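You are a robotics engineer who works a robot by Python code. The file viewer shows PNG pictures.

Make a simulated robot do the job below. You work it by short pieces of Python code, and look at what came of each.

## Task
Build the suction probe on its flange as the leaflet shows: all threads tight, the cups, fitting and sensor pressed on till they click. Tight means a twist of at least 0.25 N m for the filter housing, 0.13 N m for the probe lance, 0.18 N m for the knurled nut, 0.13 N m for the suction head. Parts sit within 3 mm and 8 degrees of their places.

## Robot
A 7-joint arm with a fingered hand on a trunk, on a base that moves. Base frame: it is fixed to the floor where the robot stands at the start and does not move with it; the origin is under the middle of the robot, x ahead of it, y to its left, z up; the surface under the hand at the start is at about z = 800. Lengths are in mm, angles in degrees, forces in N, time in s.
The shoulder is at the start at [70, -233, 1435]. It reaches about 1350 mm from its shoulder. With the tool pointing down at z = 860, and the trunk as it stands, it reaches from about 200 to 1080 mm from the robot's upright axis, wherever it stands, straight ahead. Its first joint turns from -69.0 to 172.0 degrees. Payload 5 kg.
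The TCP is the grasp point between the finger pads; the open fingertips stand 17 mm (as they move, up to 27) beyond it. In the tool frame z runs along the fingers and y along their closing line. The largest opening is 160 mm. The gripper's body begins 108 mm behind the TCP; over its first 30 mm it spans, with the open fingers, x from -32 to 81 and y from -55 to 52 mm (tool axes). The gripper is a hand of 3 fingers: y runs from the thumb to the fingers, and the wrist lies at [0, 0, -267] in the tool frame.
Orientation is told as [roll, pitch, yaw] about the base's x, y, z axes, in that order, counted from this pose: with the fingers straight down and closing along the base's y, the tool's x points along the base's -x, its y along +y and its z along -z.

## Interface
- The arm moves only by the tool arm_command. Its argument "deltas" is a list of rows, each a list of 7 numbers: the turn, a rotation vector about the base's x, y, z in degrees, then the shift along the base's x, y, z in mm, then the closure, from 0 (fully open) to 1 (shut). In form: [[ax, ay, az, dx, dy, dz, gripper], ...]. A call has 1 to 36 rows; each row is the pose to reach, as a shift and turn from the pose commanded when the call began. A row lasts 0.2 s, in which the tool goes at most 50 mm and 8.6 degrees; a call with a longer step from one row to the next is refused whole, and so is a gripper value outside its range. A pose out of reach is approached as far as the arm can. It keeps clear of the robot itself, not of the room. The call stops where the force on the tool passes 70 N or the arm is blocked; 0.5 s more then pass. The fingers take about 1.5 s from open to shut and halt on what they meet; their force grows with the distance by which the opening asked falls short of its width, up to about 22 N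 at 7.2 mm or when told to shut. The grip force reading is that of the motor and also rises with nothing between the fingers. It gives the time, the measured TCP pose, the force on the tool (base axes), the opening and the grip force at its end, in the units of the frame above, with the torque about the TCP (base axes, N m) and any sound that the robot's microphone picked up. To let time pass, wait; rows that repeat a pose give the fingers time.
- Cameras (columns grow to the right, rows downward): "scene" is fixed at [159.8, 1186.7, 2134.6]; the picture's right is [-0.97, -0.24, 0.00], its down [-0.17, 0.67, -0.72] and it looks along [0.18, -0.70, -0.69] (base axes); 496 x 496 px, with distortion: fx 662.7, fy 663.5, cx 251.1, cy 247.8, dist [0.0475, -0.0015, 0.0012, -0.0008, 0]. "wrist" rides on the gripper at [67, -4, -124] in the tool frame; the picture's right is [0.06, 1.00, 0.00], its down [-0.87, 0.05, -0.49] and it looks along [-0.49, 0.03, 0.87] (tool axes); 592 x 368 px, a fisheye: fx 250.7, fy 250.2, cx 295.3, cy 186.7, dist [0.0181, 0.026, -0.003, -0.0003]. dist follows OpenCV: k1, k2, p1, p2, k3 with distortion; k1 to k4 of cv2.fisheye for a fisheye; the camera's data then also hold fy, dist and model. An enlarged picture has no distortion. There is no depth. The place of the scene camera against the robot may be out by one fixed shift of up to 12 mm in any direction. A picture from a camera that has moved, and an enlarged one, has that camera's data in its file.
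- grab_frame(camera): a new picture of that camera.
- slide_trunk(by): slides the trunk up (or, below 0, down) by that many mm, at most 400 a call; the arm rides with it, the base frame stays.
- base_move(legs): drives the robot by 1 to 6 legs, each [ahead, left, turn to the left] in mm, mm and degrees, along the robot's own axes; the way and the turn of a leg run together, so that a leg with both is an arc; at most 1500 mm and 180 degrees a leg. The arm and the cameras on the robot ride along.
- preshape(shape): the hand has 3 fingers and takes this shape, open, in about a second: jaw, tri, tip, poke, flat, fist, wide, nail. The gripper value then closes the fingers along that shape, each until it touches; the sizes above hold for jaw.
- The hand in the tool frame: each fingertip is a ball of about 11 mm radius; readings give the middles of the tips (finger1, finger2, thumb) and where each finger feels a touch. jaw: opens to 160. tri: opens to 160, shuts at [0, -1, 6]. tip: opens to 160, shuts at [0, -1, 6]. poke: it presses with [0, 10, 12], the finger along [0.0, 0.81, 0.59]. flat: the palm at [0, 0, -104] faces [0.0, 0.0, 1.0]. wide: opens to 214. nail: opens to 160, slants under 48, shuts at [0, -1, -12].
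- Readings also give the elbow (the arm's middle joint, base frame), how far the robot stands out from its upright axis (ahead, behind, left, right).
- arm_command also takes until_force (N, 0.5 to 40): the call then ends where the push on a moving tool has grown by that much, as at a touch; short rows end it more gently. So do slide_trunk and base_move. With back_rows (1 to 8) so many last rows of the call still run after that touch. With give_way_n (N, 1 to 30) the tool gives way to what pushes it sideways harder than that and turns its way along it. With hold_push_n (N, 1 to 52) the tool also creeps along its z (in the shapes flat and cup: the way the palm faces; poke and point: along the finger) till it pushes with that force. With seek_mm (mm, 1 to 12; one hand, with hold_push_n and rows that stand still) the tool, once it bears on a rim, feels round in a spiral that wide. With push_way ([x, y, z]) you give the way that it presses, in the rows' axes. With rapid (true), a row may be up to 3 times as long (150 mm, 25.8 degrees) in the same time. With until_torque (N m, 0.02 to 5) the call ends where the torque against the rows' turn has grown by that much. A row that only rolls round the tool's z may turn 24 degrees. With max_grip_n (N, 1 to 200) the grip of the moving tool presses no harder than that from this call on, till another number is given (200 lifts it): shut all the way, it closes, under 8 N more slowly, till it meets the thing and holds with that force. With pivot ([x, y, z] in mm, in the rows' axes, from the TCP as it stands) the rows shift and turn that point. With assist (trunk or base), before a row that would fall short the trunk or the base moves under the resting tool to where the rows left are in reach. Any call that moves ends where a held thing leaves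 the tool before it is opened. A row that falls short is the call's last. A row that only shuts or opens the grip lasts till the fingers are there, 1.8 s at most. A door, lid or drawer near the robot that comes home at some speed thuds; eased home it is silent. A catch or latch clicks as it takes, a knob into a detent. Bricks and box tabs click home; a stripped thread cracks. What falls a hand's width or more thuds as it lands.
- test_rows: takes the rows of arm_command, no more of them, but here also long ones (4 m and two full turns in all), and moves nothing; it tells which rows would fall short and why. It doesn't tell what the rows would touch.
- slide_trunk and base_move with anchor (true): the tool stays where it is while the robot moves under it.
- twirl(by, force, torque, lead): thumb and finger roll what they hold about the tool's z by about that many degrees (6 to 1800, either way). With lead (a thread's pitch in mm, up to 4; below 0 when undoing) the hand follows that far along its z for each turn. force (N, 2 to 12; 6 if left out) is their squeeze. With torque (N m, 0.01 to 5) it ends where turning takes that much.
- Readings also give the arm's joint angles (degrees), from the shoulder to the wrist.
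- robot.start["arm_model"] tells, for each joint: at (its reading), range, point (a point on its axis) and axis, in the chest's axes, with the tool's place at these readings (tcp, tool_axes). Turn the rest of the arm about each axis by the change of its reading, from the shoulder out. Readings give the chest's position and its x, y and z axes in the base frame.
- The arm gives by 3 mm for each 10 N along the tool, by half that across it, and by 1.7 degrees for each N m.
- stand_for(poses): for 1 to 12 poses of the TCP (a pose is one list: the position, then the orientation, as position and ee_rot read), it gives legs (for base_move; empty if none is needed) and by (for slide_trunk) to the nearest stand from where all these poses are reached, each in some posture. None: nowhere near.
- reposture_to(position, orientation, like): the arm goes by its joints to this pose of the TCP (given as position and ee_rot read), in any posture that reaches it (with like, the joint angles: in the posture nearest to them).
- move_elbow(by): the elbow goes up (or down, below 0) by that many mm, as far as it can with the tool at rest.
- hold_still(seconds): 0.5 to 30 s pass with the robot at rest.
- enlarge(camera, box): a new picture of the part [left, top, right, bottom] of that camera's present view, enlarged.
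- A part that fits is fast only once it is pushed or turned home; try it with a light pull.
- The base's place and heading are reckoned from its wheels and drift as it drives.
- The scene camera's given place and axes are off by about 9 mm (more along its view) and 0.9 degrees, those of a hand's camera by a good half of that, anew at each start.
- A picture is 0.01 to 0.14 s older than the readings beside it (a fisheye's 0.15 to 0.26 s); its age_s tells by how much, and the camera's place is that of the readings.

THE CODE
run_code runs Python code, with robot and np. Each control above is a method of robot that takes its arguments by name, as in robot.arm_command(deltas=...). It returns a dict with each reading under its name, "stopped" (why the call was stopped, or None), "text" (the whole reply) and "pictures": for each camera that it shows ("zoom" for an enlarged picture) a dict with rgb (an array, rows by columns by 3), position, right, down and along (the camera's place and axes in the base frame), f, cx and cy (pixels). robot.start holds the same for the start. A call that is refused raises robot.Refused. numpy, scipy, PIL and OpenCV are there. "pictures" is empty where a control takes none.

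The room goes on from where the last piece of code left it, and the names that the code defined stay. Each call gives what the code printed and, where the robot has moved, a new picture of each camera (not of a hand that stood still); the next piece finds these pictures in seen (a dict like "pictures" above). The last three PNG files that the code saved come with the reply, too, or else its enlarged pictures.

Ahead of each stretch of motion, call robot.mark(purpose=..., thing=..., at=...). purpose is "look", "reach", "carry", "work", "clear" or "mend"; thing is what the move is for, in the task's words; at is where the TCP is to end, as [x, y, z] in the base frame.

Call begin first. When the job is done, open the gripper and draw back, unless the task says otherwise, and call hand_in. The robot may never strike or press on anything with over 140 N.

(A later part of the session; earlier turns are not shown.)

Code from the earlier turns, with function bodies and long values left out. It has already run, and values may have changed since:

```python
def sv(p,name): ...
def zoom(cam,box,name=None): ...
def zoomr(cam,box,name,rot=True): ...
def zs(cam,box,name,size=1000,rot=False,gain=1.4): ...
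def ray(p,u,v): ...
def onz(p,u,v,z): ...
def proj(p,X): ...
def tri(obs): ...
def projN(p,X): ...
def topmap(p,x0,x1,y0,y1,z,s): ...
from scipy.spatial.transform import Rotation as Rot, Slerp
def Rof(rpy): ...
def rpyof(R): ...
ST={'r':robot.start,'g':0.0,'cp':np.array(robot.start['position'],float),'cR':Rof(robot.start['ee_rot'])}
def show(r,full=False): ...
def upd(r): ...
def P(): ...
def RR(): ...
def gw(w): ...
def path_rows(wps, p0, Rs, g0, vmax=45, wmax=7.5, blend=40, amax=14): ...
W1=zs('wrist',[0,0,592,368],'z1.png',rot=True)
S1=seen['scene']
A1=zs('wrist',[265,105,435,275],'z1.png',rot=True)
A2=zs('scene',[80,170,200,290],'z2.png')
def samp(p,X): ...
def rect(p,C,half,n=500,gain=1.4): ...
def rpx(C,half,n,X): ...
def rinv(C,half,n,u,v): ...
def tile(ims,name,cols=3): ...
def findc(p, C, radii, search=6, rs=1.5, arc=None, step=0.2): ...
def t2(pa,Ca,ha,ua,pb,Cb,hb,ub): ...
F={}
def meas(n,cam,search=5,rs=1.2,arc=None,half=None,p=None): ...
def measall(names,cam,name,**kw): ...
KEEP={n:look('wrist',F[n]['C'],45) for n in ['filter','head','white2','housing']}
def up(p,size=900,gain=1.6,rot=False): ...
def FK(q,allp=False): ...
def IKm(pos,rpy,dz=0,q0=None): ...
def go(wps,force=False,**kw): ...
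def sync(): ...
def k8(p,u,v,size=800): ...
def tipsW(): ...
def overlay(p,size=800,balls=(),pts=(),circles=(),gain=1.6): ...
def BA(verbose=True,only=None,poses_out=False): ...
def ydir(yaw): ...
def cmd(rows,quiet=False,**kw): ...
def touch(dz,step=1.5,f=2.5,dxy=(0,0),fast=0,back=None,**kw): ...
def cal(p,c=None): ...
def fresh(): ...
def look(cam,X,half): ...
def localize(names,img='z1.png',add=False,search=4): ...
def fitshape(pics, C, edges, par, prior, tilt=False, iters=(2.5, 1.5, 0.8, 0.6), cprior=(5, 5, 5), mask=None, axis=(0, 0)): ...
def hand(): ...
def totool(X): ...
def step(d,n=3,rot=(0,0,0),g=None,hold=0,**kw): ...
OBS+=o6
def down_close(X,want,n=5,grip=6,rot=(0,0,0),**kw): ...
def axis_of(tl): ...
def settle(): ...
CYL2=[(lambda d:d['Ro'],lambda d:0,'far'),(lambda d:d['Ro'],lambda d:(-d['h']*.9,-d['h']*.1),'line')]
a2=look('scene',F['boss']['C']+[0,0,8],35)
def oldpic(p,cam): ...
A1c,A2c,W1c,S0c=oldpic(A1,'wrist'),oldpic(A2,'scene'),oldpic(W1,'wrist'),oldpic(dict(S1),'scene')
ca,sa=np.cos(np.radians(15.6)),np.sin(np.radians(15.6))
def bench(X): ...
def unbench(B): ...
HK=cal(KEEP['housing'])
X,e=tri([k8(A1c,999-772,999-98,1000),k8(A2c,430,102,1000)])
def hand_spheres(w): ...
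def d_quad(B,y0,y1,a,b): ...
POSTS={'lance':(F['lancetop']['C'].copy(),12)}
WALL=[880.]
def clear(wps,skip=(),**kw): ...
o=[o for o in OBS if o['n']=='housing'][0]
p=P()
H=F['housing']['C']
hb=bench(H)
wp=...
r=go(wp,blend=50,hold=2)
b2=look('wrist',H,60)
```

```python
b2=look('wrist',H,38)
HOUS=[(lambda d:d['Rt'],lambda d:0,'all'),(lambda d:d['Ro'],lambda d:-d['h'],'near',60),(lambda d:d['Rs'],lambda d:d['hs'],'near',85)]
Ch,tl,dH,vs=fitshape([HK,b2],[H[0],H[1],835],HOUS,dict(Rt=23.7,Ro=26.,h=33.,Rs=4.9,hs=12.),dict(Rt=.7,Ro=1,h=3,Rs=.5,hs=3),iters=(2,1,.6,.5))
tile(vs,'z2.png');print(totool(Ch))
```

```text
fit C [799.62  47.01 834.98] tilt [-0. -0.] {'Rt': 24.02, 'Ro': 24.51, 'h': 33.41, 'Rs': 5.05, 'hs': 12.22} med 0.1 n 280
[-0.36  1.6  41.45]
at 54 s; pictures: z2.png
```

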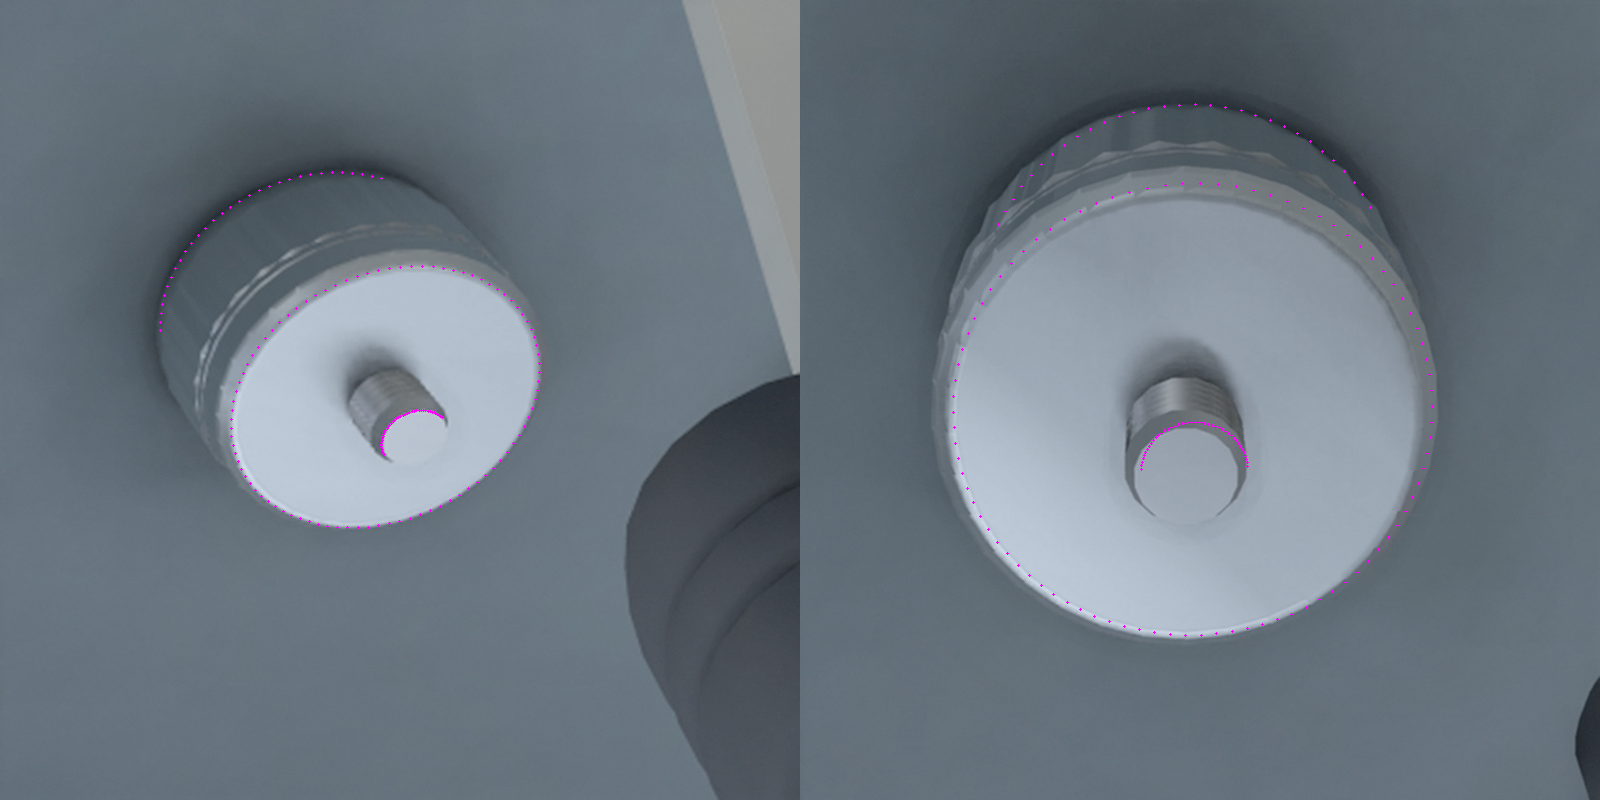

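```python
Ch2=Ch+RR()@np.array([-.5,-.7,0])
r=down_close(Ch2,[0,1.0,-4.5],n=6,grip=12,rot=(-.2,.3,0))
r=cmd([[0,0,0,0,0,0,1],[0,0,0,0,0,3,1],[0,0,0,0,0,10,1]])
```

```text
d [  1.06   0.29 -45.95]
{'time': 56.8, 'position': [799.9, 46.5, 831.9], 'ee_rot': [-0.1, 0.0, 15.0], 'wrist_force': [-0.1, 0.2, 0.8], 'ft_torque': [-0.01, -0.02, 0.04], 'grip_width': 45.8, 'grasp_force': 11.7, 'fingertips': [[15.6, 28.8, 5.8], [-14.7, 30.6, 6.3], [0.5, -38.7, 5.1]], 'stopped': None}
  extra {'mean force': [0.09, 0.14, -0.13], 'touch': [[10.8, 19.9, 5.5], [-11.7, 22.1, 7.6], [0.7, -27.4, 4.5]], "joints allow a turn about the tool's z of": [140.0, -240.0]}
{'time': 57.8, 'position': [800.1, 45.6, 842.0], 'ee_rot': [-0.1, -0.1, 15.1], 'wrist_force': [-0.4, -0.2, -0.8], 'ft_torque': [0.02, -0.02, -0.01], 'grip_width': 43.9, 'grasp_force': 11.9, 'fingertips': [[14.9, 27.6, 5.4], [-15.2, 28.8, 5.8], [-0.7, -37.9, 4.2]], 'stopped': None}
  extra {'touch': [[11.6, 20.2, 5.6], [-12.0, 20.9, 5.8], [1.4, -27.0, 4.0]], "joints allow a turn about the tool's z of": [130.0, -240.0]}
at 58 s; pictures: scene, wrist
```

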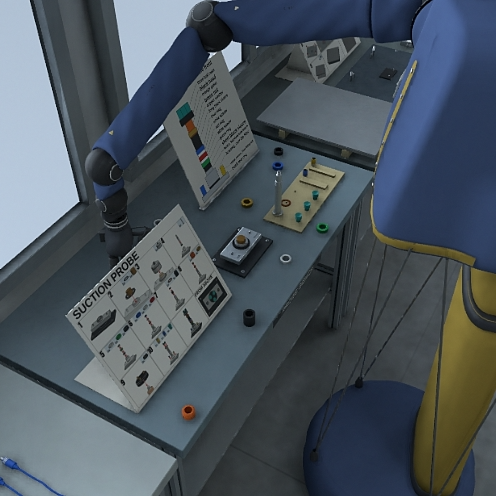

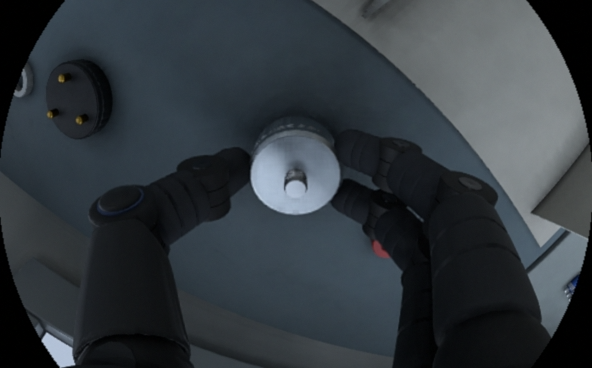

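```python
sync();p=P();hT=np.array([0,-2.,-4.5])
T=F['boss']['C']-Rof([0,0,75])@hT;T[2]=900
robot.mark(purpose='carry',thing='filter housing',at=[T[0],T[1],880])
wp=[(p+[0,0,45],None,None),(unbench([765,120,915]),[0,0,30],None),(unbench([680,30,925]),[0,0,55],None),([T[0],T[1],922],[0,0,75],None),(T,[0,0,75],None)]
assert clear(wp,w=44,blend=50)>25
r=go(wp,blend=50,hold=1,vmax=40);print(r['joint angles'])
settle();os_=localize(['s1','s2','s3','s4','white1','filterx','head','long'],img='z1.png')
t,R=hand();C=t+R@hT
a2=look('scene',C+[0,0,-20],45);b2=look('wrist',C+[0,0,-10],42)
tile([up(a2,800),up(b2,800)],'z2.png')
```

```text
clearance {'L1': 63, 'L1s': 50, 'L2': 116, 'wall': 95, 'lance': 104}
{'time': 61.1, 'position': [521.8, -141.5, 899.5], 'ee_rot': [0.2, 0.2, 74.6], 'wrist_force': [0.3, -0.6, -0.3], 'ft_torque': [0.02, 0.01, -0.01], 'grip_width': 43.8, 'grasp_force': 11.4, 'fingertips': [[14.9, 27.6, 5.4], [-15.2, 28.8, 5.8], [-0.7, -37.9, 4.2]], 'stopped': None}
  extra {'touch': [[11.7, 20.2, 6.3], [-12.4, 20.1, 6.0], [-0.1, -27.0, 4.2]], "joints allow a turn about the tool's z of": [160.0, -180.0]}
  err [-0.76  0.48 -0.5 ]
[86.3, 31.7, -125.6, 121.1, -58.5, -21.1, 9.7]
loc [ 1.88  1.85  1.26  0.01  0.04 -0.05] true tcp [ 520.63 -138.64  899.3 ] -read [-1.47  2.56 -0.2 ] {'s1': (-0.1, -0.4), 's2': (1.4, -4.3), 's3': (-0.5, 0.6), 's4': (0.0, -0.3), 'white1': (0.0, 0.1), 'head': (0.0, 0.6), 'long': (-0.3, 0.4)}
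at 62 s; pictures: scene, wrist, z1.png, z2.png
```

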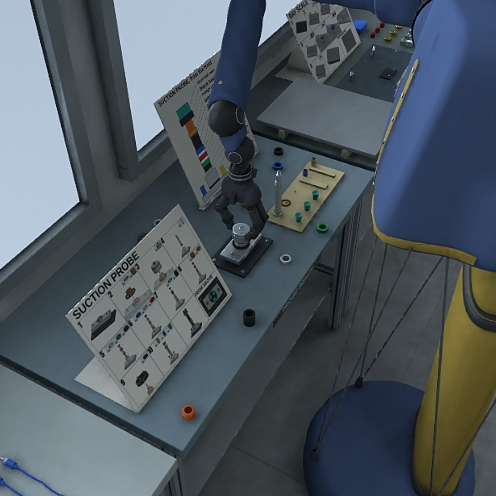

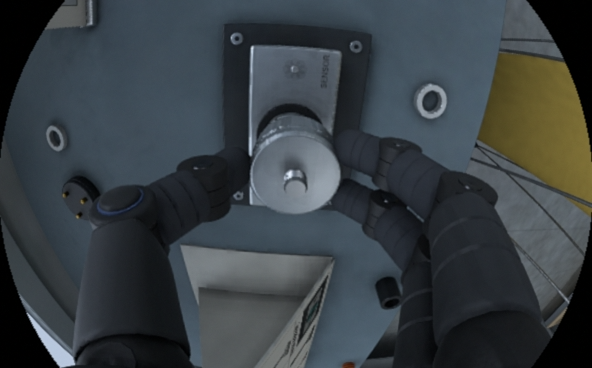

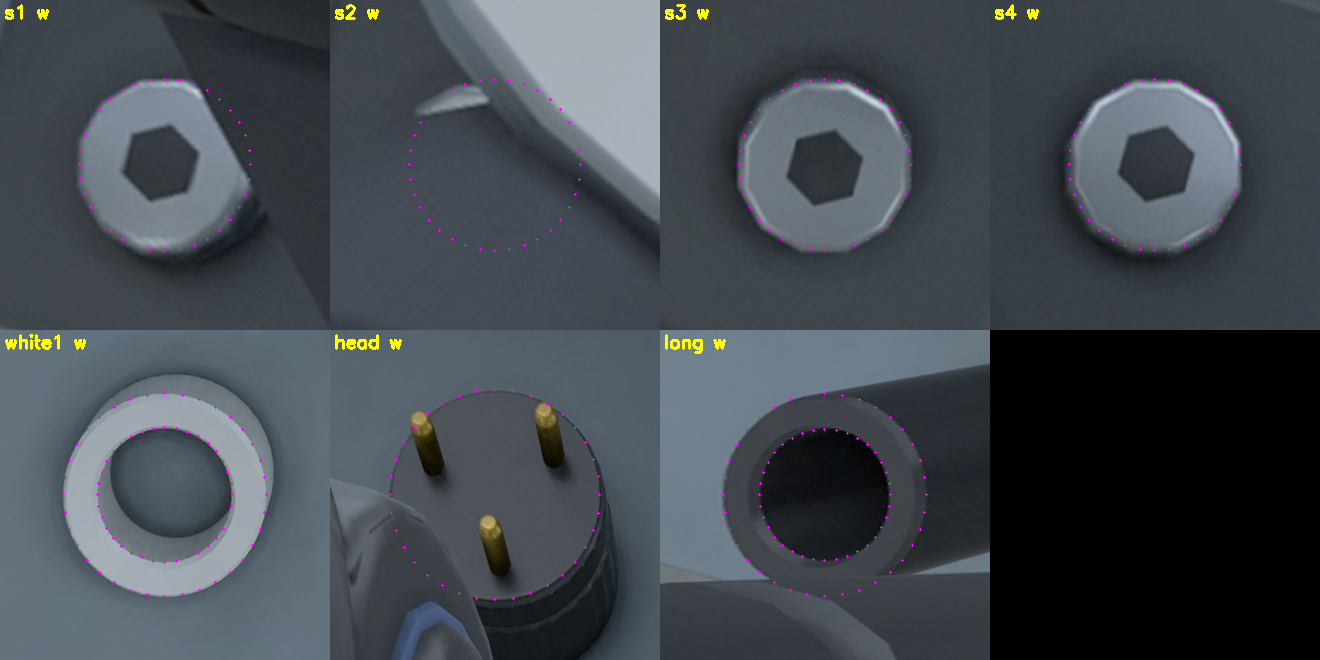

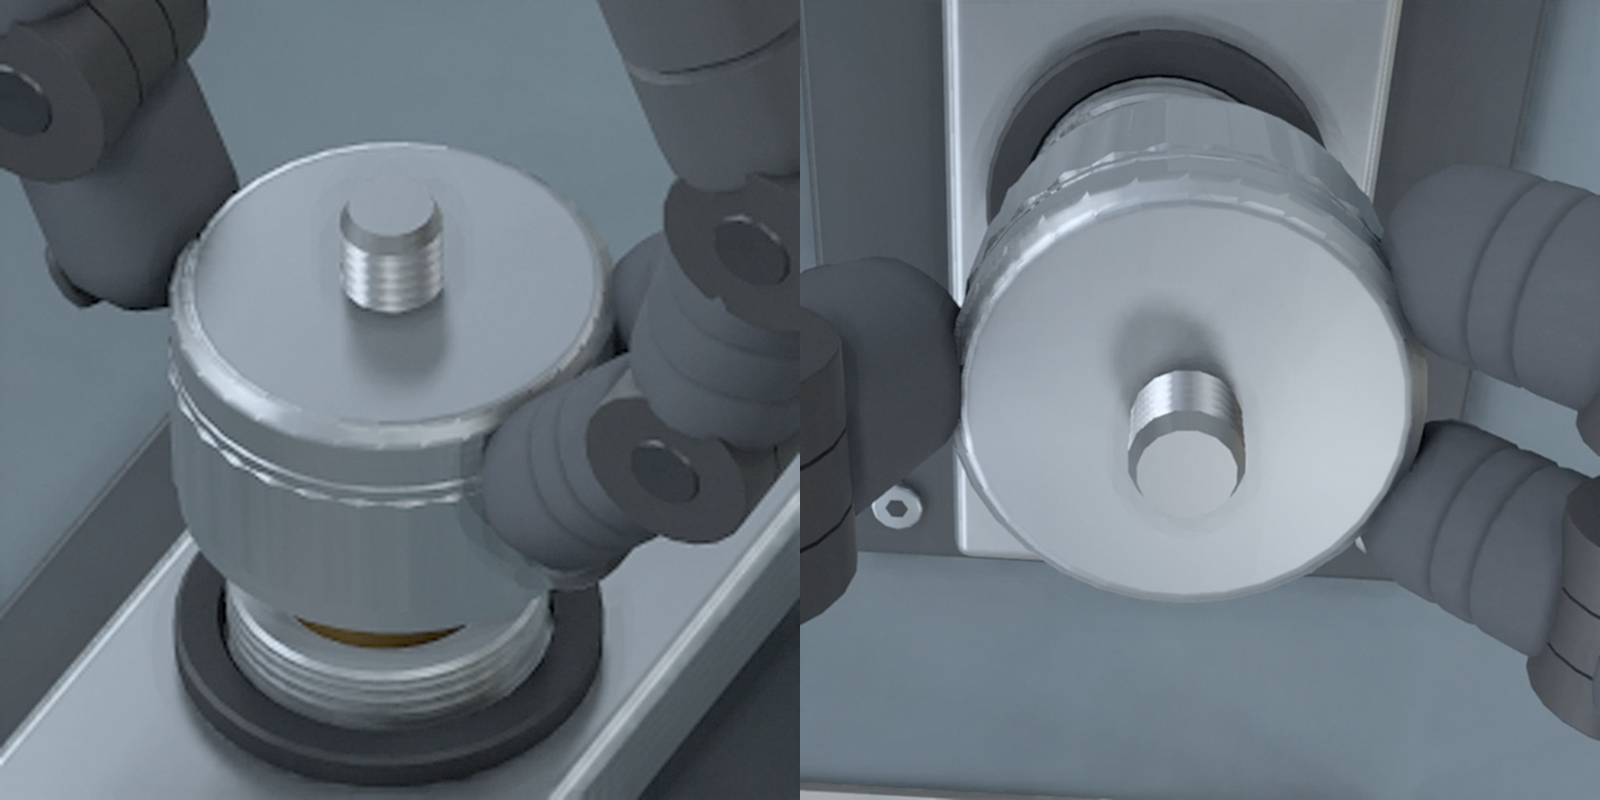

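```python
OBS+=[o for o in os_ if o['n']!='s2']
os_=localize(['s1','s3','s4','white1'],img=None)
a2=look('scene',C+[0,0,-12],40);b2=look('wrist',C+[0,0,-5],42)
HOUS=[(lambda d:d['Rt'],lambda d:0,'near',80),(lambda d:d['Ro']-.5,lambda d:-d['c'],'far',60),(lambda d:d['Ro']-.2,lambda d:-d['h'],'near',60),(lambda d:d['Ro'],lambda d:(-d['h']+1,-11),'line'),(lambda d:d['Rs'],lambda d:d['hs'],'near',85),(lambda d:6,lambda d:0,'near',80),(lambda d:6,lambda d:(1,10.5),'line')]
Ch,tl,dH,vs=fitshape([a2,b2],C,HOUS,dict(Rt=23.2,Ro=25.7,c=1.5,h=33.4,Rs=4.95,hs=12.),dict(Rt=.5,Ro=.5,c=1,h=1,Rs=.1,hs=1),tilt=True,iters=(2,1,.6,.5,.4))
tile(vs,'z2.png');bot=Ch-34*axis_of(tl);print(totool(Ch),'bottom',bot,'offset',F['boss']['C']-bot)
```

```text
loc [ 1.77  1.62  1.17 -0.05  0.06 -0.05] true tcp [ 520.66 -138.76  899.33] -read [-1.44  2.44 -0.17] {'s1': (0.1, -0.2), 's3': (-0.2, 0.4), 's4': (0.2, -0.3), 'white1': (0.0, -0.0)}
fit C [ 521.84 -138.17  902.74] tilt [-1.73 -0.64] {'Rt': 23.55, 'Ro': 25.83, 'c': 3.22, 'h': 32.74, 'Rs': 4.99, 'hs': 11.19} med 0.07 n 532
[ 0.5  -1.79 -2.65] bottom [ 522.22 -139.2   868.75] offset [  2.28  -3.3  -17.33]
at 62 s; pictures: z2.png
```

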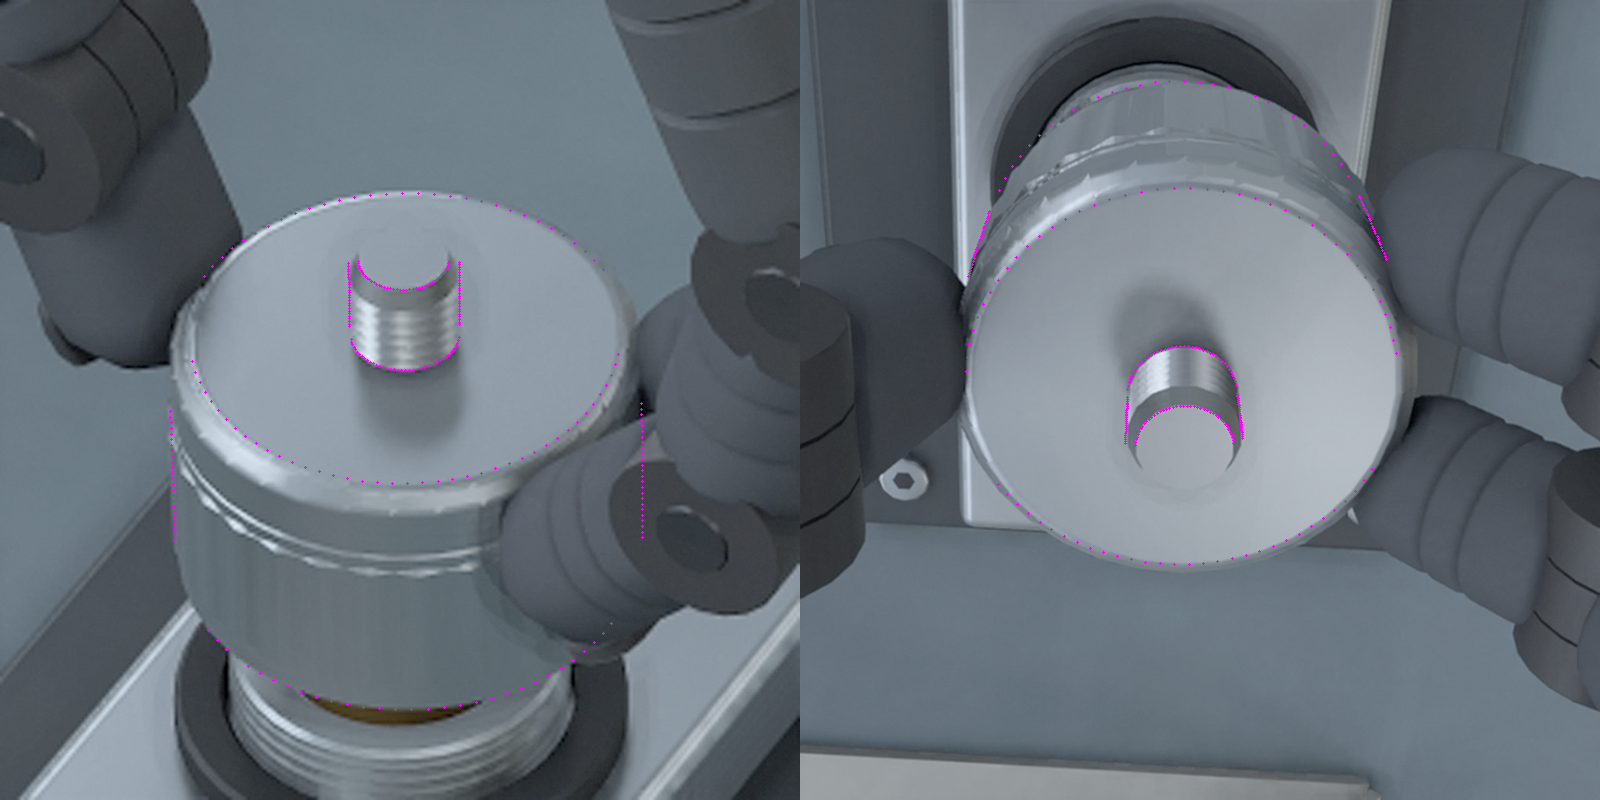

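```python
def align(Xpart,tl,target,n=4,frac=1.,**kw):
    t,R=hand();rv=-np.array([tl[0],tl[1],0.])*frac;dR=Rot.from_rotvec(rv,degrees=True).as_matrix()
    d=np.array(target)-(t+dR@(np.array(Xpart)-t));print('align d',d,'rot',rv)
    return step(d,n,rot=rv,**kw)
hT=totool(Ch);dH0=dict(dH)
r=align(bot,tl,F['boss']['C']+[0,0,3.5],frac=.85,until_force=4)
settle();os_=localize(['s1','s3','s4','white1'],img=None)
def fit_housing(axis=(0,0)):
    t,R=hand();C=t+R@hT
    a2=look('scene',C+[0,0,-12],40);b2=look('wrist',C+[0,0,-5],42)
    Ch,tl,dH,vs=fitshape([a2,b2],C,HOUS,dH0,{k:.1 for k in dH0},tilt=True,iters=(1.5,1,.6,.5,.4),axis=axis)
    tile(vs,'z2.png');bot=Ch-34*axis_of(tl);print('tool',totool(Ch),'bottom',bot,'offset',F['boss']['C']-bot)
    return Ch,tl,bot
Ch,tl,bot=fit_housing()
```

```text
align d [  2.57  -4.11 -13.77] rot [ 1.47  0.54 -0.  ]
{'time': 62.8, 'position': [524.5, -144.7, 886.0], 'ee_rot': [0.8, -1.0, 74.9], 'wrist_force': [0.9, 0.5, -0.7], 'ft_torque': [-0.01, -0.01, 0.01], 'grip_width': 43.8, 'grasp_force': 12.3, 'fingertips': [[14.9, 27.6, 5.4], [-15.2, 28.8, 5.8], [-0.7, -37.9, 4.2]], 'stopped': None}
  extra {'touch': [[11.9, 20.0, 5.7], [-11.5, 21.7, 6.1], [-0.3, -27.1, 3.6]], "joints allow a turn about the tool's z of": [170.0, -180.0]}
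loc [ 2.04  2.53  0.22 -0.03  0.08 -0.07] true tcp [ 522.73 -142.15  887.26] -read [-1.67  2.75  1.16] {'s1': (0.2, -0.2), 's3': (-0.1, 0.3), 's4': (-0.1, -0.2), 'white1': (0.2, 0.0)}
fit C [ 525.64 -142.26  889.39] tilt [-0.38 -0.49] {'Rt': 23.59, 'Ro': 25.86, 'c': 3.25, 'h': 32.73, 'Rs': 4.99, 'hs': 11.19} med 0.09 n 545
tool [ 0.62 -1.7  -2.75] bottom [ 525.93 -142.48  855.39] offset [-1.44 -0.02 -3.97]
at 63 s; pictures: scene, wrist, z2.png
```

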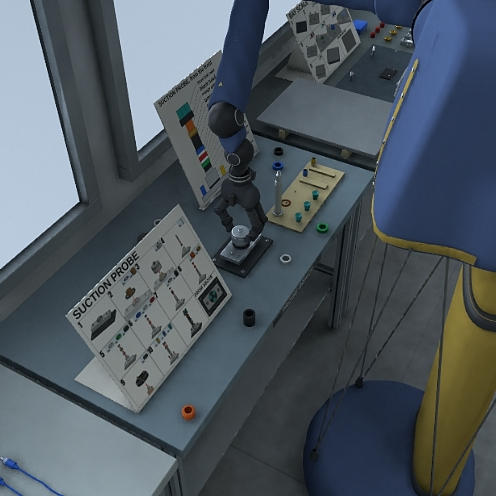

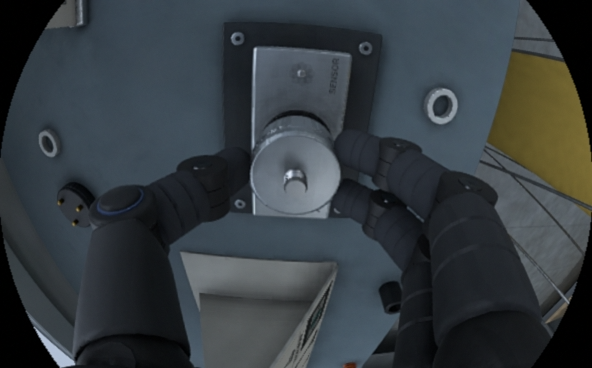

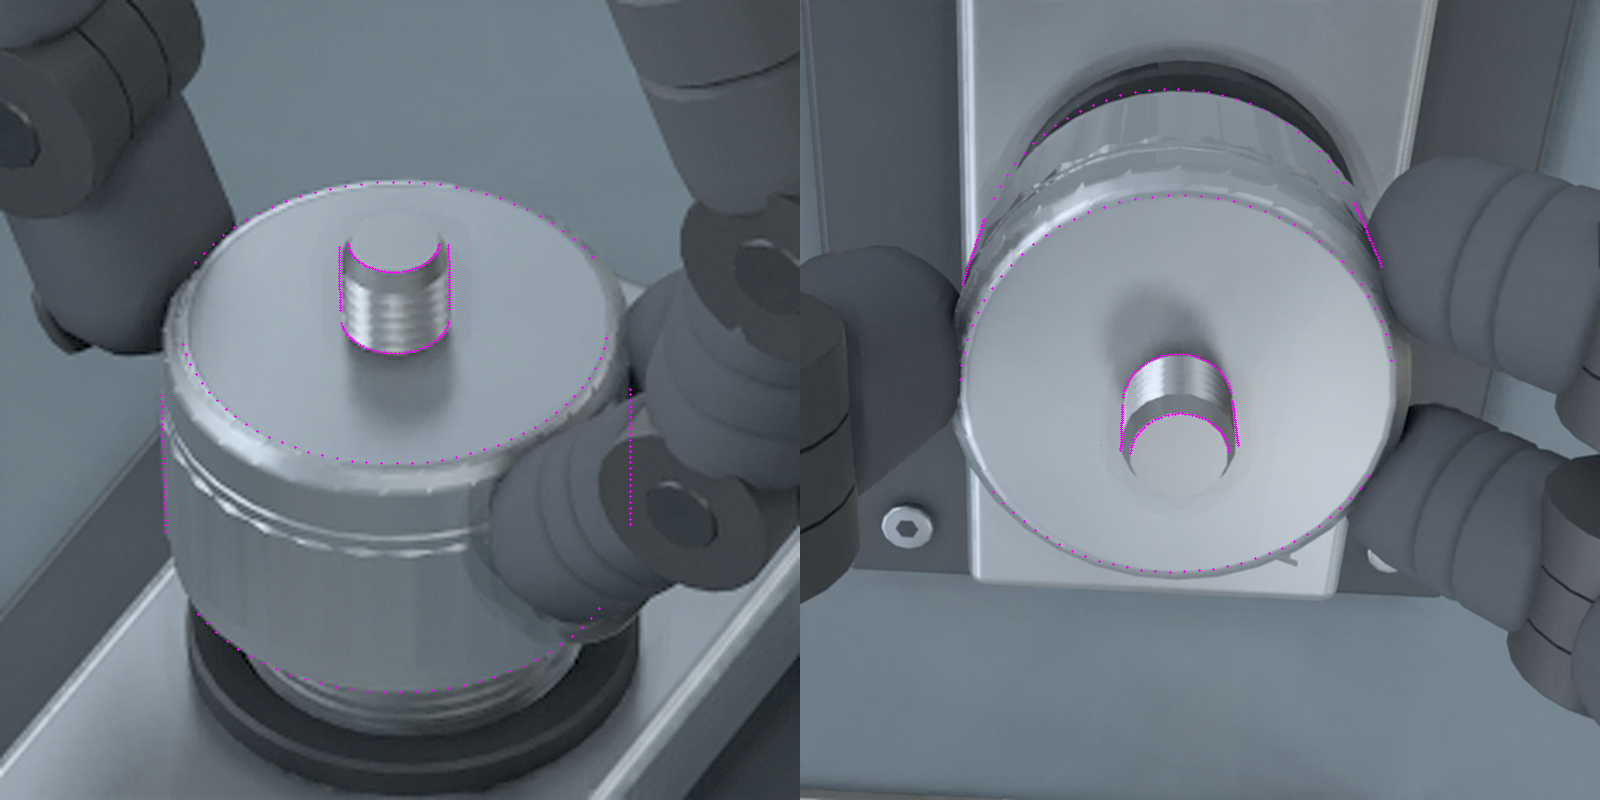

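```python
dx,dy=-1.3,0
rows=[[0,0,0,dx,dy,-.8,1],[0,0,0,dx,dy,-1.8,1]]+[[0,0,0,dx,dy,-z,1] for z in np.arange(2.8,14,1.)]
r=cmd(rows,until_force=4)
fresh();os_=localize(['s1','s3','s4','white1'],img=None)
Ch,tl,bot=fit_housing()
```

```text
{'time': 65.4, 'position': [524.1, -146.2, 880.5], 'ee_rot': [0.8, -1.0, 74.9], 'wrist_force': [1.0, 1.6, 1.5], 'ft_torque': [0.01, 0.01, 0.0], 'grip_width': 43.6, 'grasp_force': 12.0, 'fingertips': [[14.9, 27.6, 5.4], [-15.2, 28.8, 5.8], [-0.7, -37.9, 4.2]], 'stopped': "stopped in row 8: the force on the tool changed by as much as was asked; the commanded pose now lies on the row's line, as far along as the tool got"}
  extra {'touch': [[12.3, 20.0, 6.6], [-12.4, 21.0, 6.1], [-0.3, -26.9, 4.8]], "joints allow a turn about the tool's z of": [170.0, -180.0], 'stopped in row 8': "the force on the tool changed by as much as was asked; the commanded pose now lies on the row's line, as far along as the tool got"}
loc [ 2.71  2.35  1.09 -0.05  0.01  0.  ] true tcp [ 521.96 -143.03  880.85] -read [-2.14  3.17  0.35] {'s1': (-0.0, -0.1), 's3': (-0.0, 0.2), 's4': (0.2, -0.2), 'white1': (-0.2, -0.1)}
fit C [ 524.71 -142.6   883.93] tilt [-0.77 -0.87] {'Rt': 23.55, 'Ro': 25.87, 'c': 3.23, 'h': 32.73, 'Rs': 4.99, 'hs': 11.19} med 0.08 n 544
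tool [ 0.17 -1.56 -2.54] bottom [ 525.22 -143.06  849.94] offset [-0.73  0.56  1.49]
at 65 s; pictures: scene, wrist, z2.png
```

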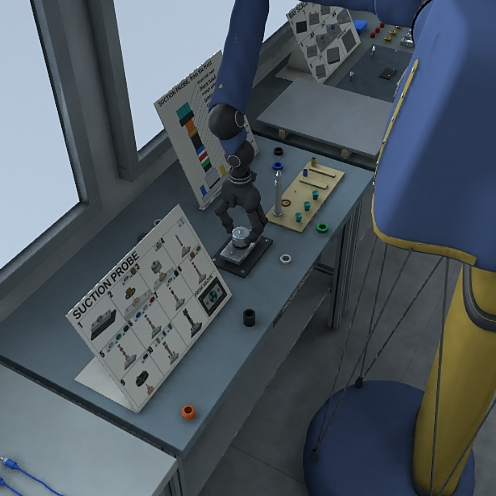

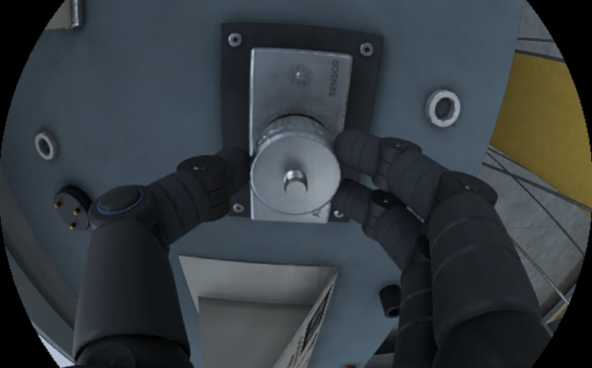

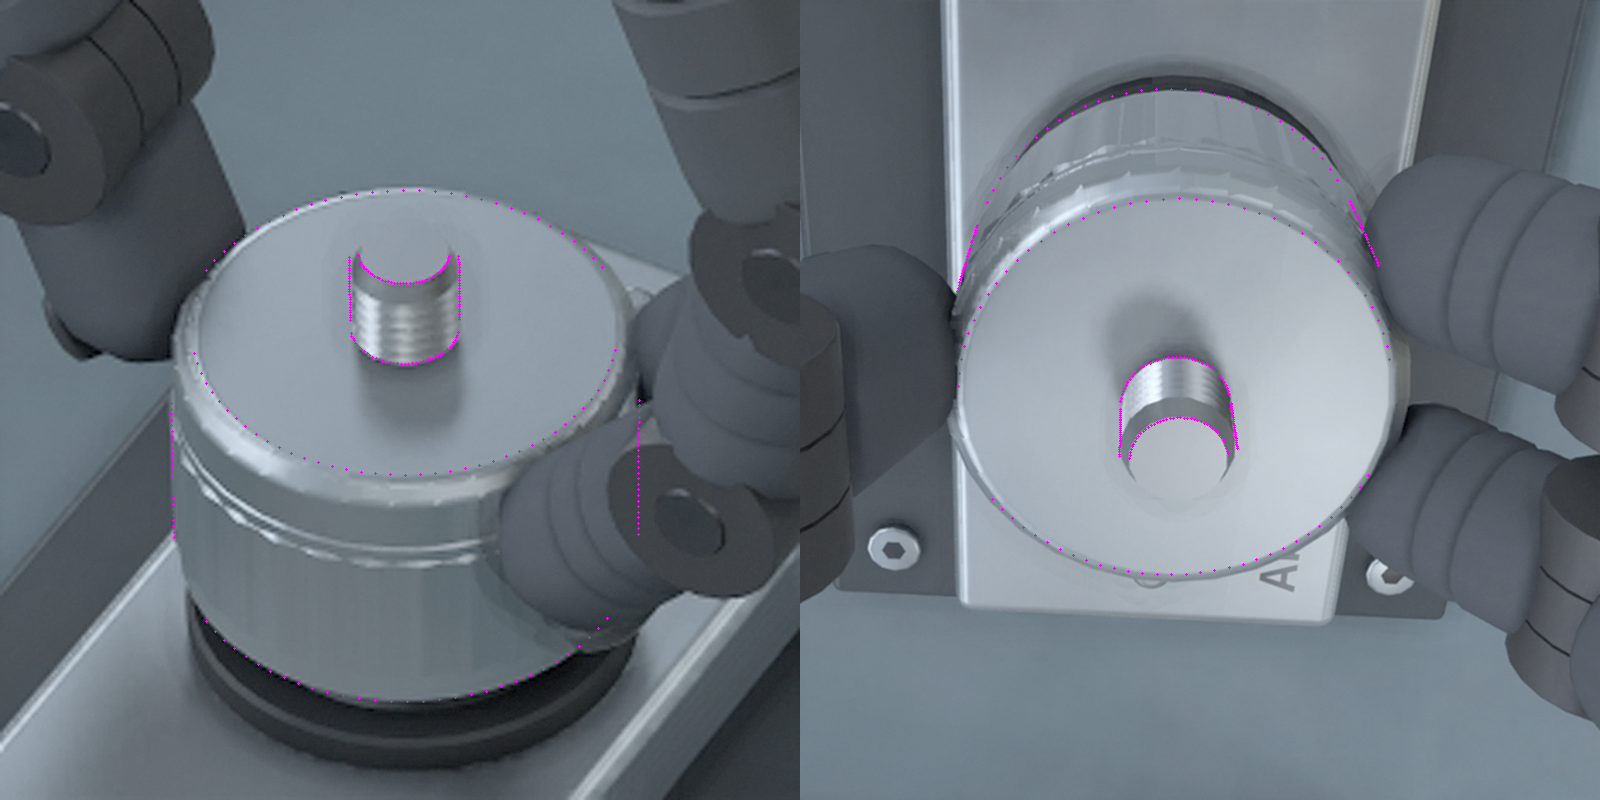

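```python
robot.mark(purpose='work',thing='filter housing',at=list(P()-[0,0,6]))
t,R=hand();piv=(Ch-t);piv[2]=0;print(piv)
rows=[[0,0,-8.3*i,-.5*min(1,i/3),.4*min(1,i/3),0,1] for i in range(1,19)]
r=cmd(rows,hold_push_n=4,pivot=[float(x) for x in piv],until_torque=0.2);print(r['text'])
settle();os_=localize(['s1','s2','s3','s4','white1'],img=None)
Ch,tl,bot=fit_housing()
```

```text
[ 1.5  -0.62  0.  ]
{'time': 69.5, 'position': [526.8, -142.6, 880.0], 'ee_rot': [1.0, -0.6, -74.6], 'wrist_force': [2.0, 8.1, 2.2], 'ft_torque': [0.11, 0.04, 0.07], 'grip_width': 44.4, 'grasp_force': 11.7, 'fingertips': [[14.9, 27.6, 5.4], [-15.2, 28.8, 5.8], [0.4, -36.1, 4.1]], 'stopped': None}
  extra {'touch': [[12.1, 21.4, 6.0], [-11.9, 21.3, 5.8], [0.2, -27.5, 4.0]], "joints allow a turn about the tool's z of": [20.0, -330.0]}
time: 69.5
position: [526.8, -142.6, 880.0]
ee_rot: [1.0, -0.6, -74.6]
wrist_force: [2.0, 8.1, 2.2]
ft_torque: [0.11, 0.04, 0.07]
grip_width: 44.4
grasp_force: 11.7
shape: tip
fingertips: [[14.9, 27.6, 5.4], [-15.2, 28.8, 5.8], [0.4, -36.1, 4.1]]
touch: [[12.1, 21.4, 6.0], [-11.9, 21.3, 5.8], [0.2, -27.5, 4.0]]
joint angles: [71.8, 37.0, -108.0, 118.5, -71.2, -27.8, 154.1]
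elbow: [514.1, -543.3, 1374.4]
joints allow a turn about the tool's z of: [20.0, -330.0]
trunk travel left (down, up): [-924.0, 16.0]
robot x, y, heading: [-2.9, -5.0, -0.1]
stands out: [637.0, 280.0, 280.0, 636.0]
chest position: [6.1, -4.0, 1534.0]
chest axes: [[1.0, -0.0001, -0.004], [0.0002, 1.0, 0.0029], [0.004, -0.0029, 1.0]]
loc [-0.62  1.09  0.14  0.   -0.   -0.02] true tcp [ 526.53 -143.75  880.31] -read [-0.27 -1.15  0.41] {'s1': (-0.3, 0.0), 's2': (0.2, 0.2), 's4': (0.0, -0.2), 'white1': (0.1, 0.2)}
fit C [ 524.32 -142.31  883.46] tilt [-1.09  0.73] {'Rt': 23.83, 'Ro': 25.91, 'c': 3.17, 'h': 32.75, 'Rs': 4.93, 'hs': 11.19} med 0.09 n 540
tool [ 1.26 -0.96 -3.66] bottom [ 523.89 -142.96  849.47] offset [0.6  0.46 1.96]
at 70 s; pictures: scene, wrist, z2.png
```

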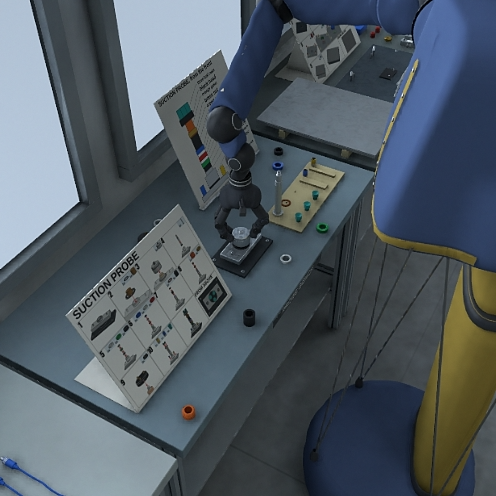

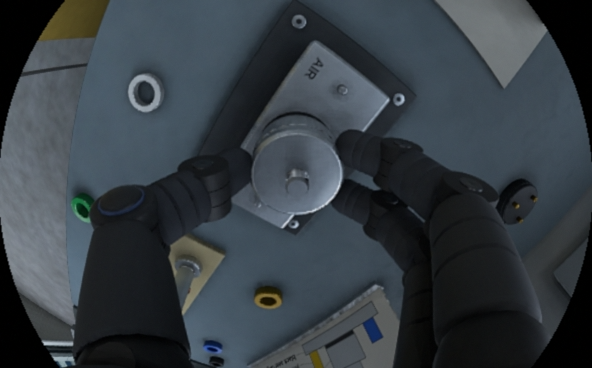

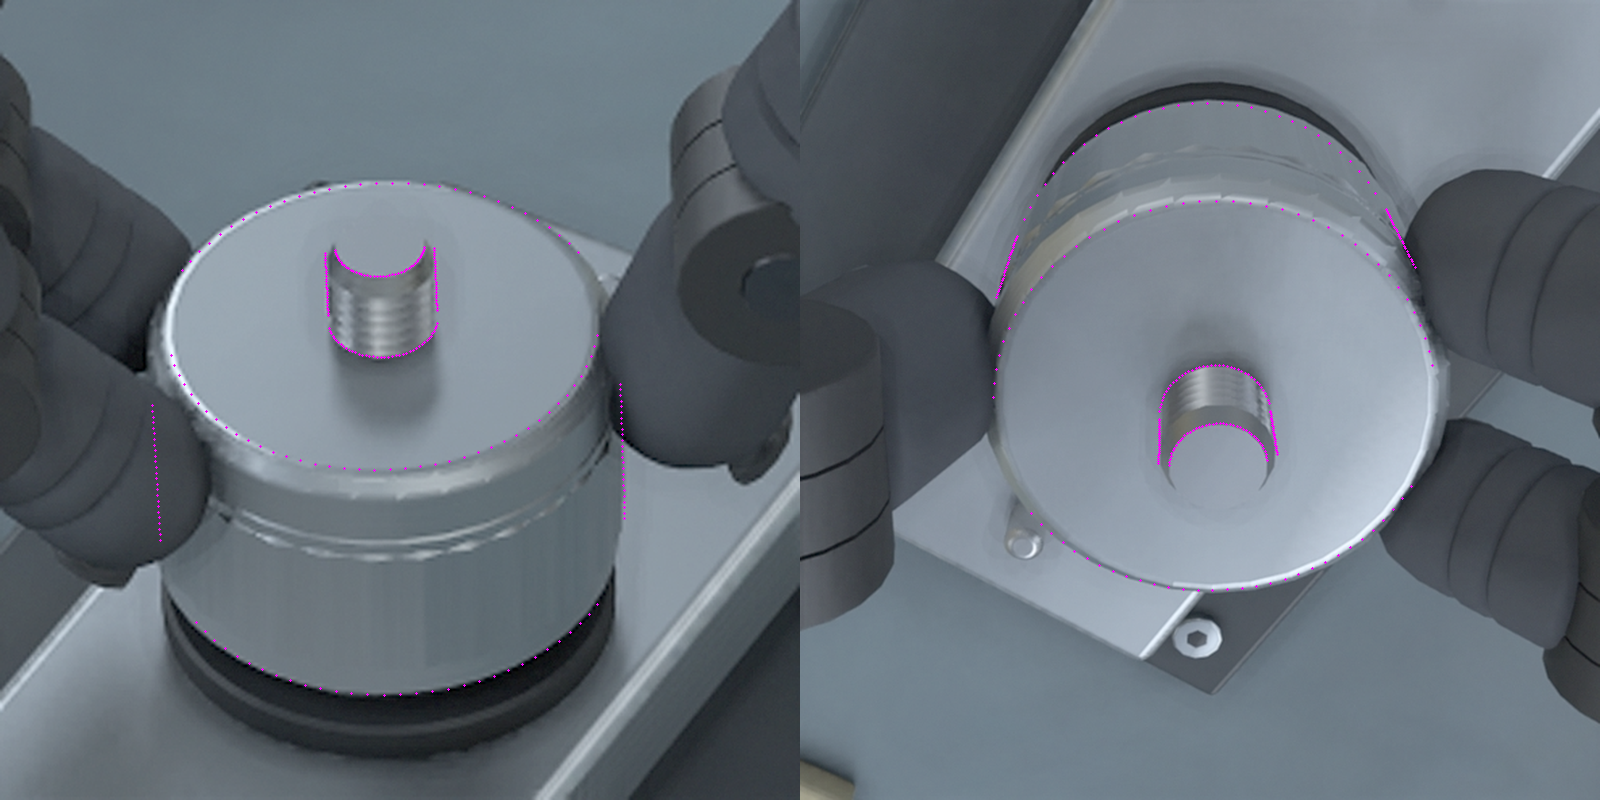

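```python
TOFF=np.array([1.9,-.4,0])
def dto(X,want,Rf):
    t,R=hand();return np.array(X)-Rf@(np.array(want,float)-TOFF)-(t+R@TOFF)
def yaw_now(): return rpyof(RR())[2]
def spin_rows(d,dyaw,g,level=True,maxstep=22):
    y0=yaw_now();Rl=Rot.from_matrix(Rof([0,0,y0])@RR().T) if level else Rot.identity()
    rows=[[*Rl.as_rotvec(degrees=True),*d,g]]
    n=int(np.ceil(abs(dyaw)/maxstep))+1
    w=np.minimum(np.minimum(np.arange(1,n+1),np.arange(n,0,-1))/2.,1);w=np.cumsum(w)/w.sum()
    for s in w:
        a=dyaw*s;Rq=Rot.from_rotvec([0,0,a],degrees=True)*Rl;v=Rq.as_rotvec(degrees=True)
        if abs(a)>170:
            n_=np.linalg.norm(v);alt=v/n_*(n_-360)
            if abs(alt[2]-a)<abs(v[2]-a): v=alt
        rows.append([*v,*d,g])
    return rows
B=F['boss']['C'];X=np.array([B[0],B[1],Ch[2]])
d=dto(X,[0,-.7,-4.5],Rof([0,0,70]))+np.array([.3,1.2,.6]);print(d)
rows=[[0,0,0,0,0,0,gw(56)]]+spin_rows(d,70-yaw_now(),gw(56))
print(robot.test_rows(deltas=[[float(x) for x in r_] for r_ in rows])['text'])
r=cmd(rows)
settle();os_=localize(['s1','s2','s3','s4','white1'],img=None)
hT=totool(X);Ch,tl,bot=fit_housing()
```

```text
[-0.89 -1.41 -0.24]
every row is in reach
fingertips at the last pose, as now bent (base frame): [[495.0, -151.0, 871.0], [504.0, -123.0, 872.0], [560.0, -159.0, 874.0]]
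{'time': 74.4, 'position': [525.6, -147.0, 877.0], 'ee_rot': [0.1, -0.4, 70.2], 'wrist_force': [0.4, -0.1, -0.1], 'ft_torque': [0.0, 0.03, 0.01], 'grip_width': 56.6, 'grasp_force': 0.0, 'fingertips': [[14.4, 37.4, 6.5], [-16.0, 38.1, 6.2], [0.0, -40.1, 4.0]], 'stopped': None}
  extra {"joints allow a turn about the tool's z of": [160.0, -190.0]}
loc [ 2.13  2.26  1.09 -0.02  0.04  0.  ] true tcp [ 524.37 -143.73  877.31] -read [-1.43  3.07  0.21] {'s1': (0.1, 0.1), 's2': (0.0, -0.1), 's3': (0.1, 0.1), 's4': (-0.1, -0.3), 'white1': (0.1, -0.0)}
fit C [ 524.59 -142.59  883.19] tilt [-0.89 -0.34] {'Rt': 23.6, 'Ro': 26.02, 'c': 3.2, 'h': 32.7, 'Rs': 5.02, 'hs': 11.16} med 0.08 n 538
tool [-0.75  0.45 -5.04] bottom [ 524.79 -143.12  849.19] offset [-0.3   0.62  2.23]
at 75 s; pictures: scene, wrist, z2.png
```

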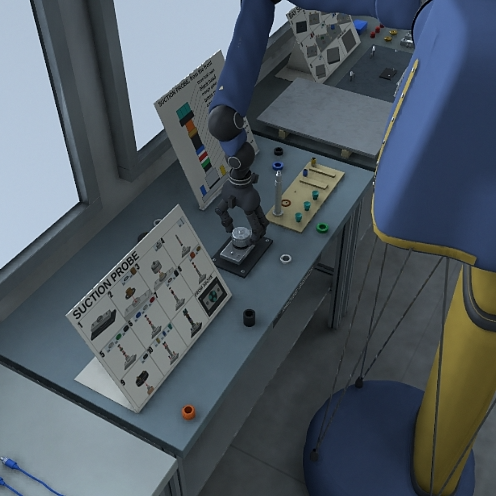

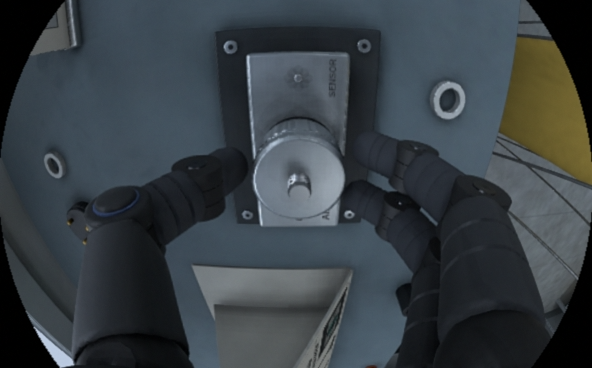

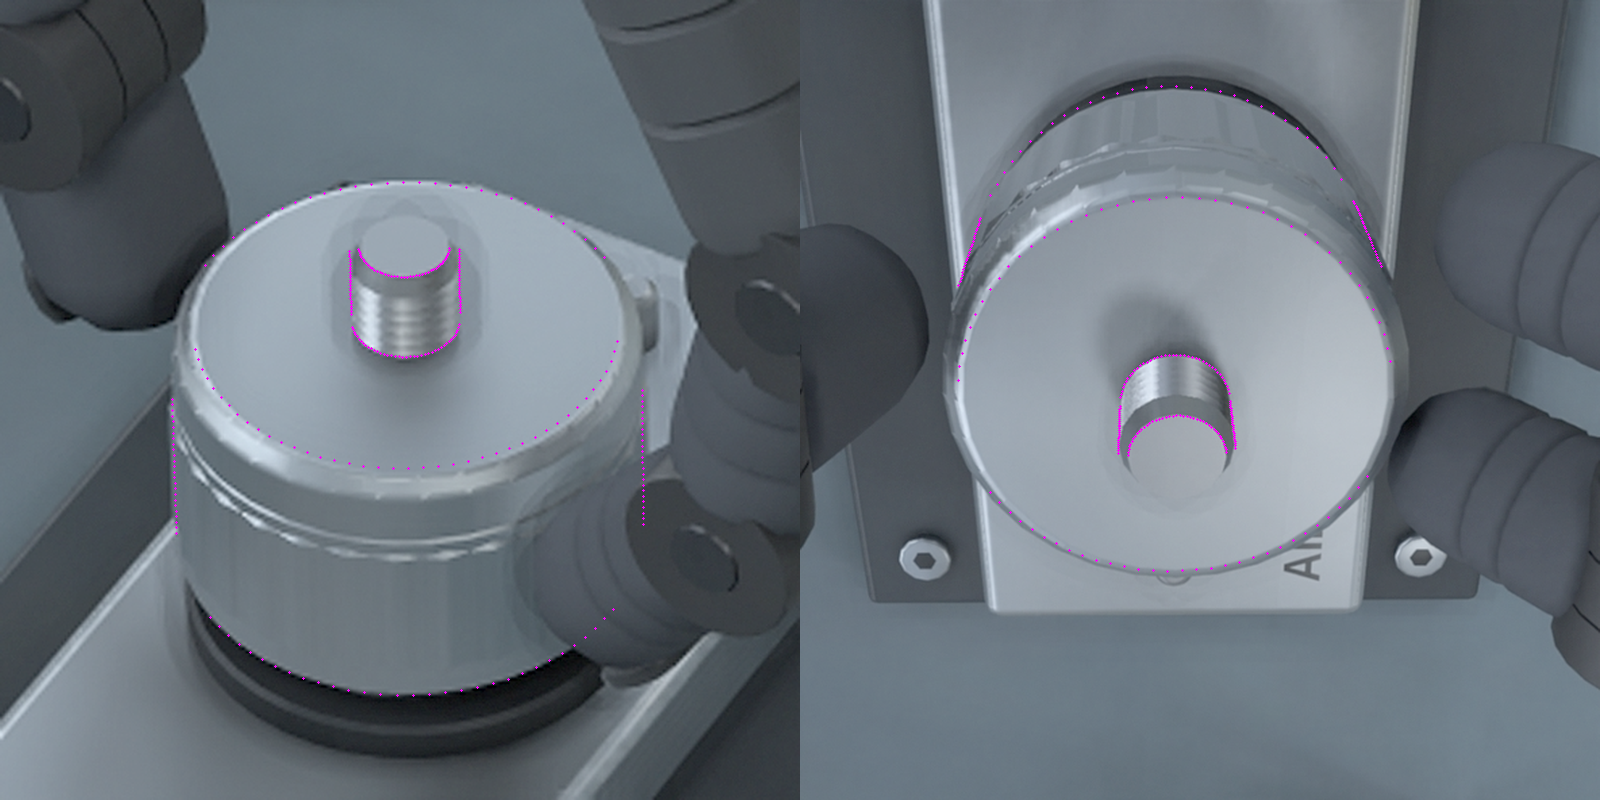

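```python
z0=Ch[2]
r=upd(robot.twirl(by=360,force=8,torque=0.35,lead=1.5));print(r['text']);ST['g']=gw(r['grip_width'])
settle();os_=localize(['s1','s2','s3','s4','white1'],img=None)
hT=totool([B[0],B[1],z0-1.5]);Ch,tl,bot=fit_housing();print('sank',z0-Ch[2])
```

```text
time: 102.5
position: [525.3, -143.6, 875.7]
ee_rot: [-0.2, -0.5, 70.0]
wrist_force: [-0.3, 1.2, -0.1]
mean force: [-0.09, 0.35, -0.51]
ft_torque: [-0.02, -0.01, -0.03]
grip_width: 56.4
grasp_force: 0.1
shape: tip
fingertips: [[15.4, 38.3, 6.8], [-14.7, 39.3, 6.2], [-0.1, -41.7, 4.7]]
joint angles: [64.0, 39.2, -97.6, 117.8, -77.0, -29.5, 6.5]
elbow: [479.3, -559.5, 1328.7]
trunk travel left (down, up): [-923.0, 17.0]
robot x, y, heading: [-2.9, -5.0, -0.1]
stands out: [643.0, 280.0, 280.0, 648.0]
chest position: [6.5, -5.6, 1531.7]
chest axes: [[1.0, 0.0, -0.004], [0.0, 1.0, 0.0038], [0.004, -0.0038, 1.0]]
fingers rolled: 360.0
strokes: 4
loc [ 1.2   2.14  1.01 -0.   -0.    0.05] true tcp [ 524.82 -140.9   875.89] -read [-0.48  2.6   0.19] {'s1': (-0.0, -0.1), 's2': (-0.4, 0.3), 's3': (0.4, -0.1), 's4': (-0.0, -0.2), 'white1': (0.2, -0.1)}
fit C [ 524.47 -142.53  881.26] tilt [-0.36  0.12] {'Rt': 23.66, 'Ro': 26.0, 'c': 3.13, 'h': 32.66, 'Rs': 5.04, 'hs': 11.13} med 0.08 n 521
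tool [ 1.26 -0.35 -4.89] bottom [ 524.4  -142.74  847.26] offset [0.09 0.24 4.17]
sank 1.9318420994000007
at 103 s; pictures: scene, wrist, z2.png
```

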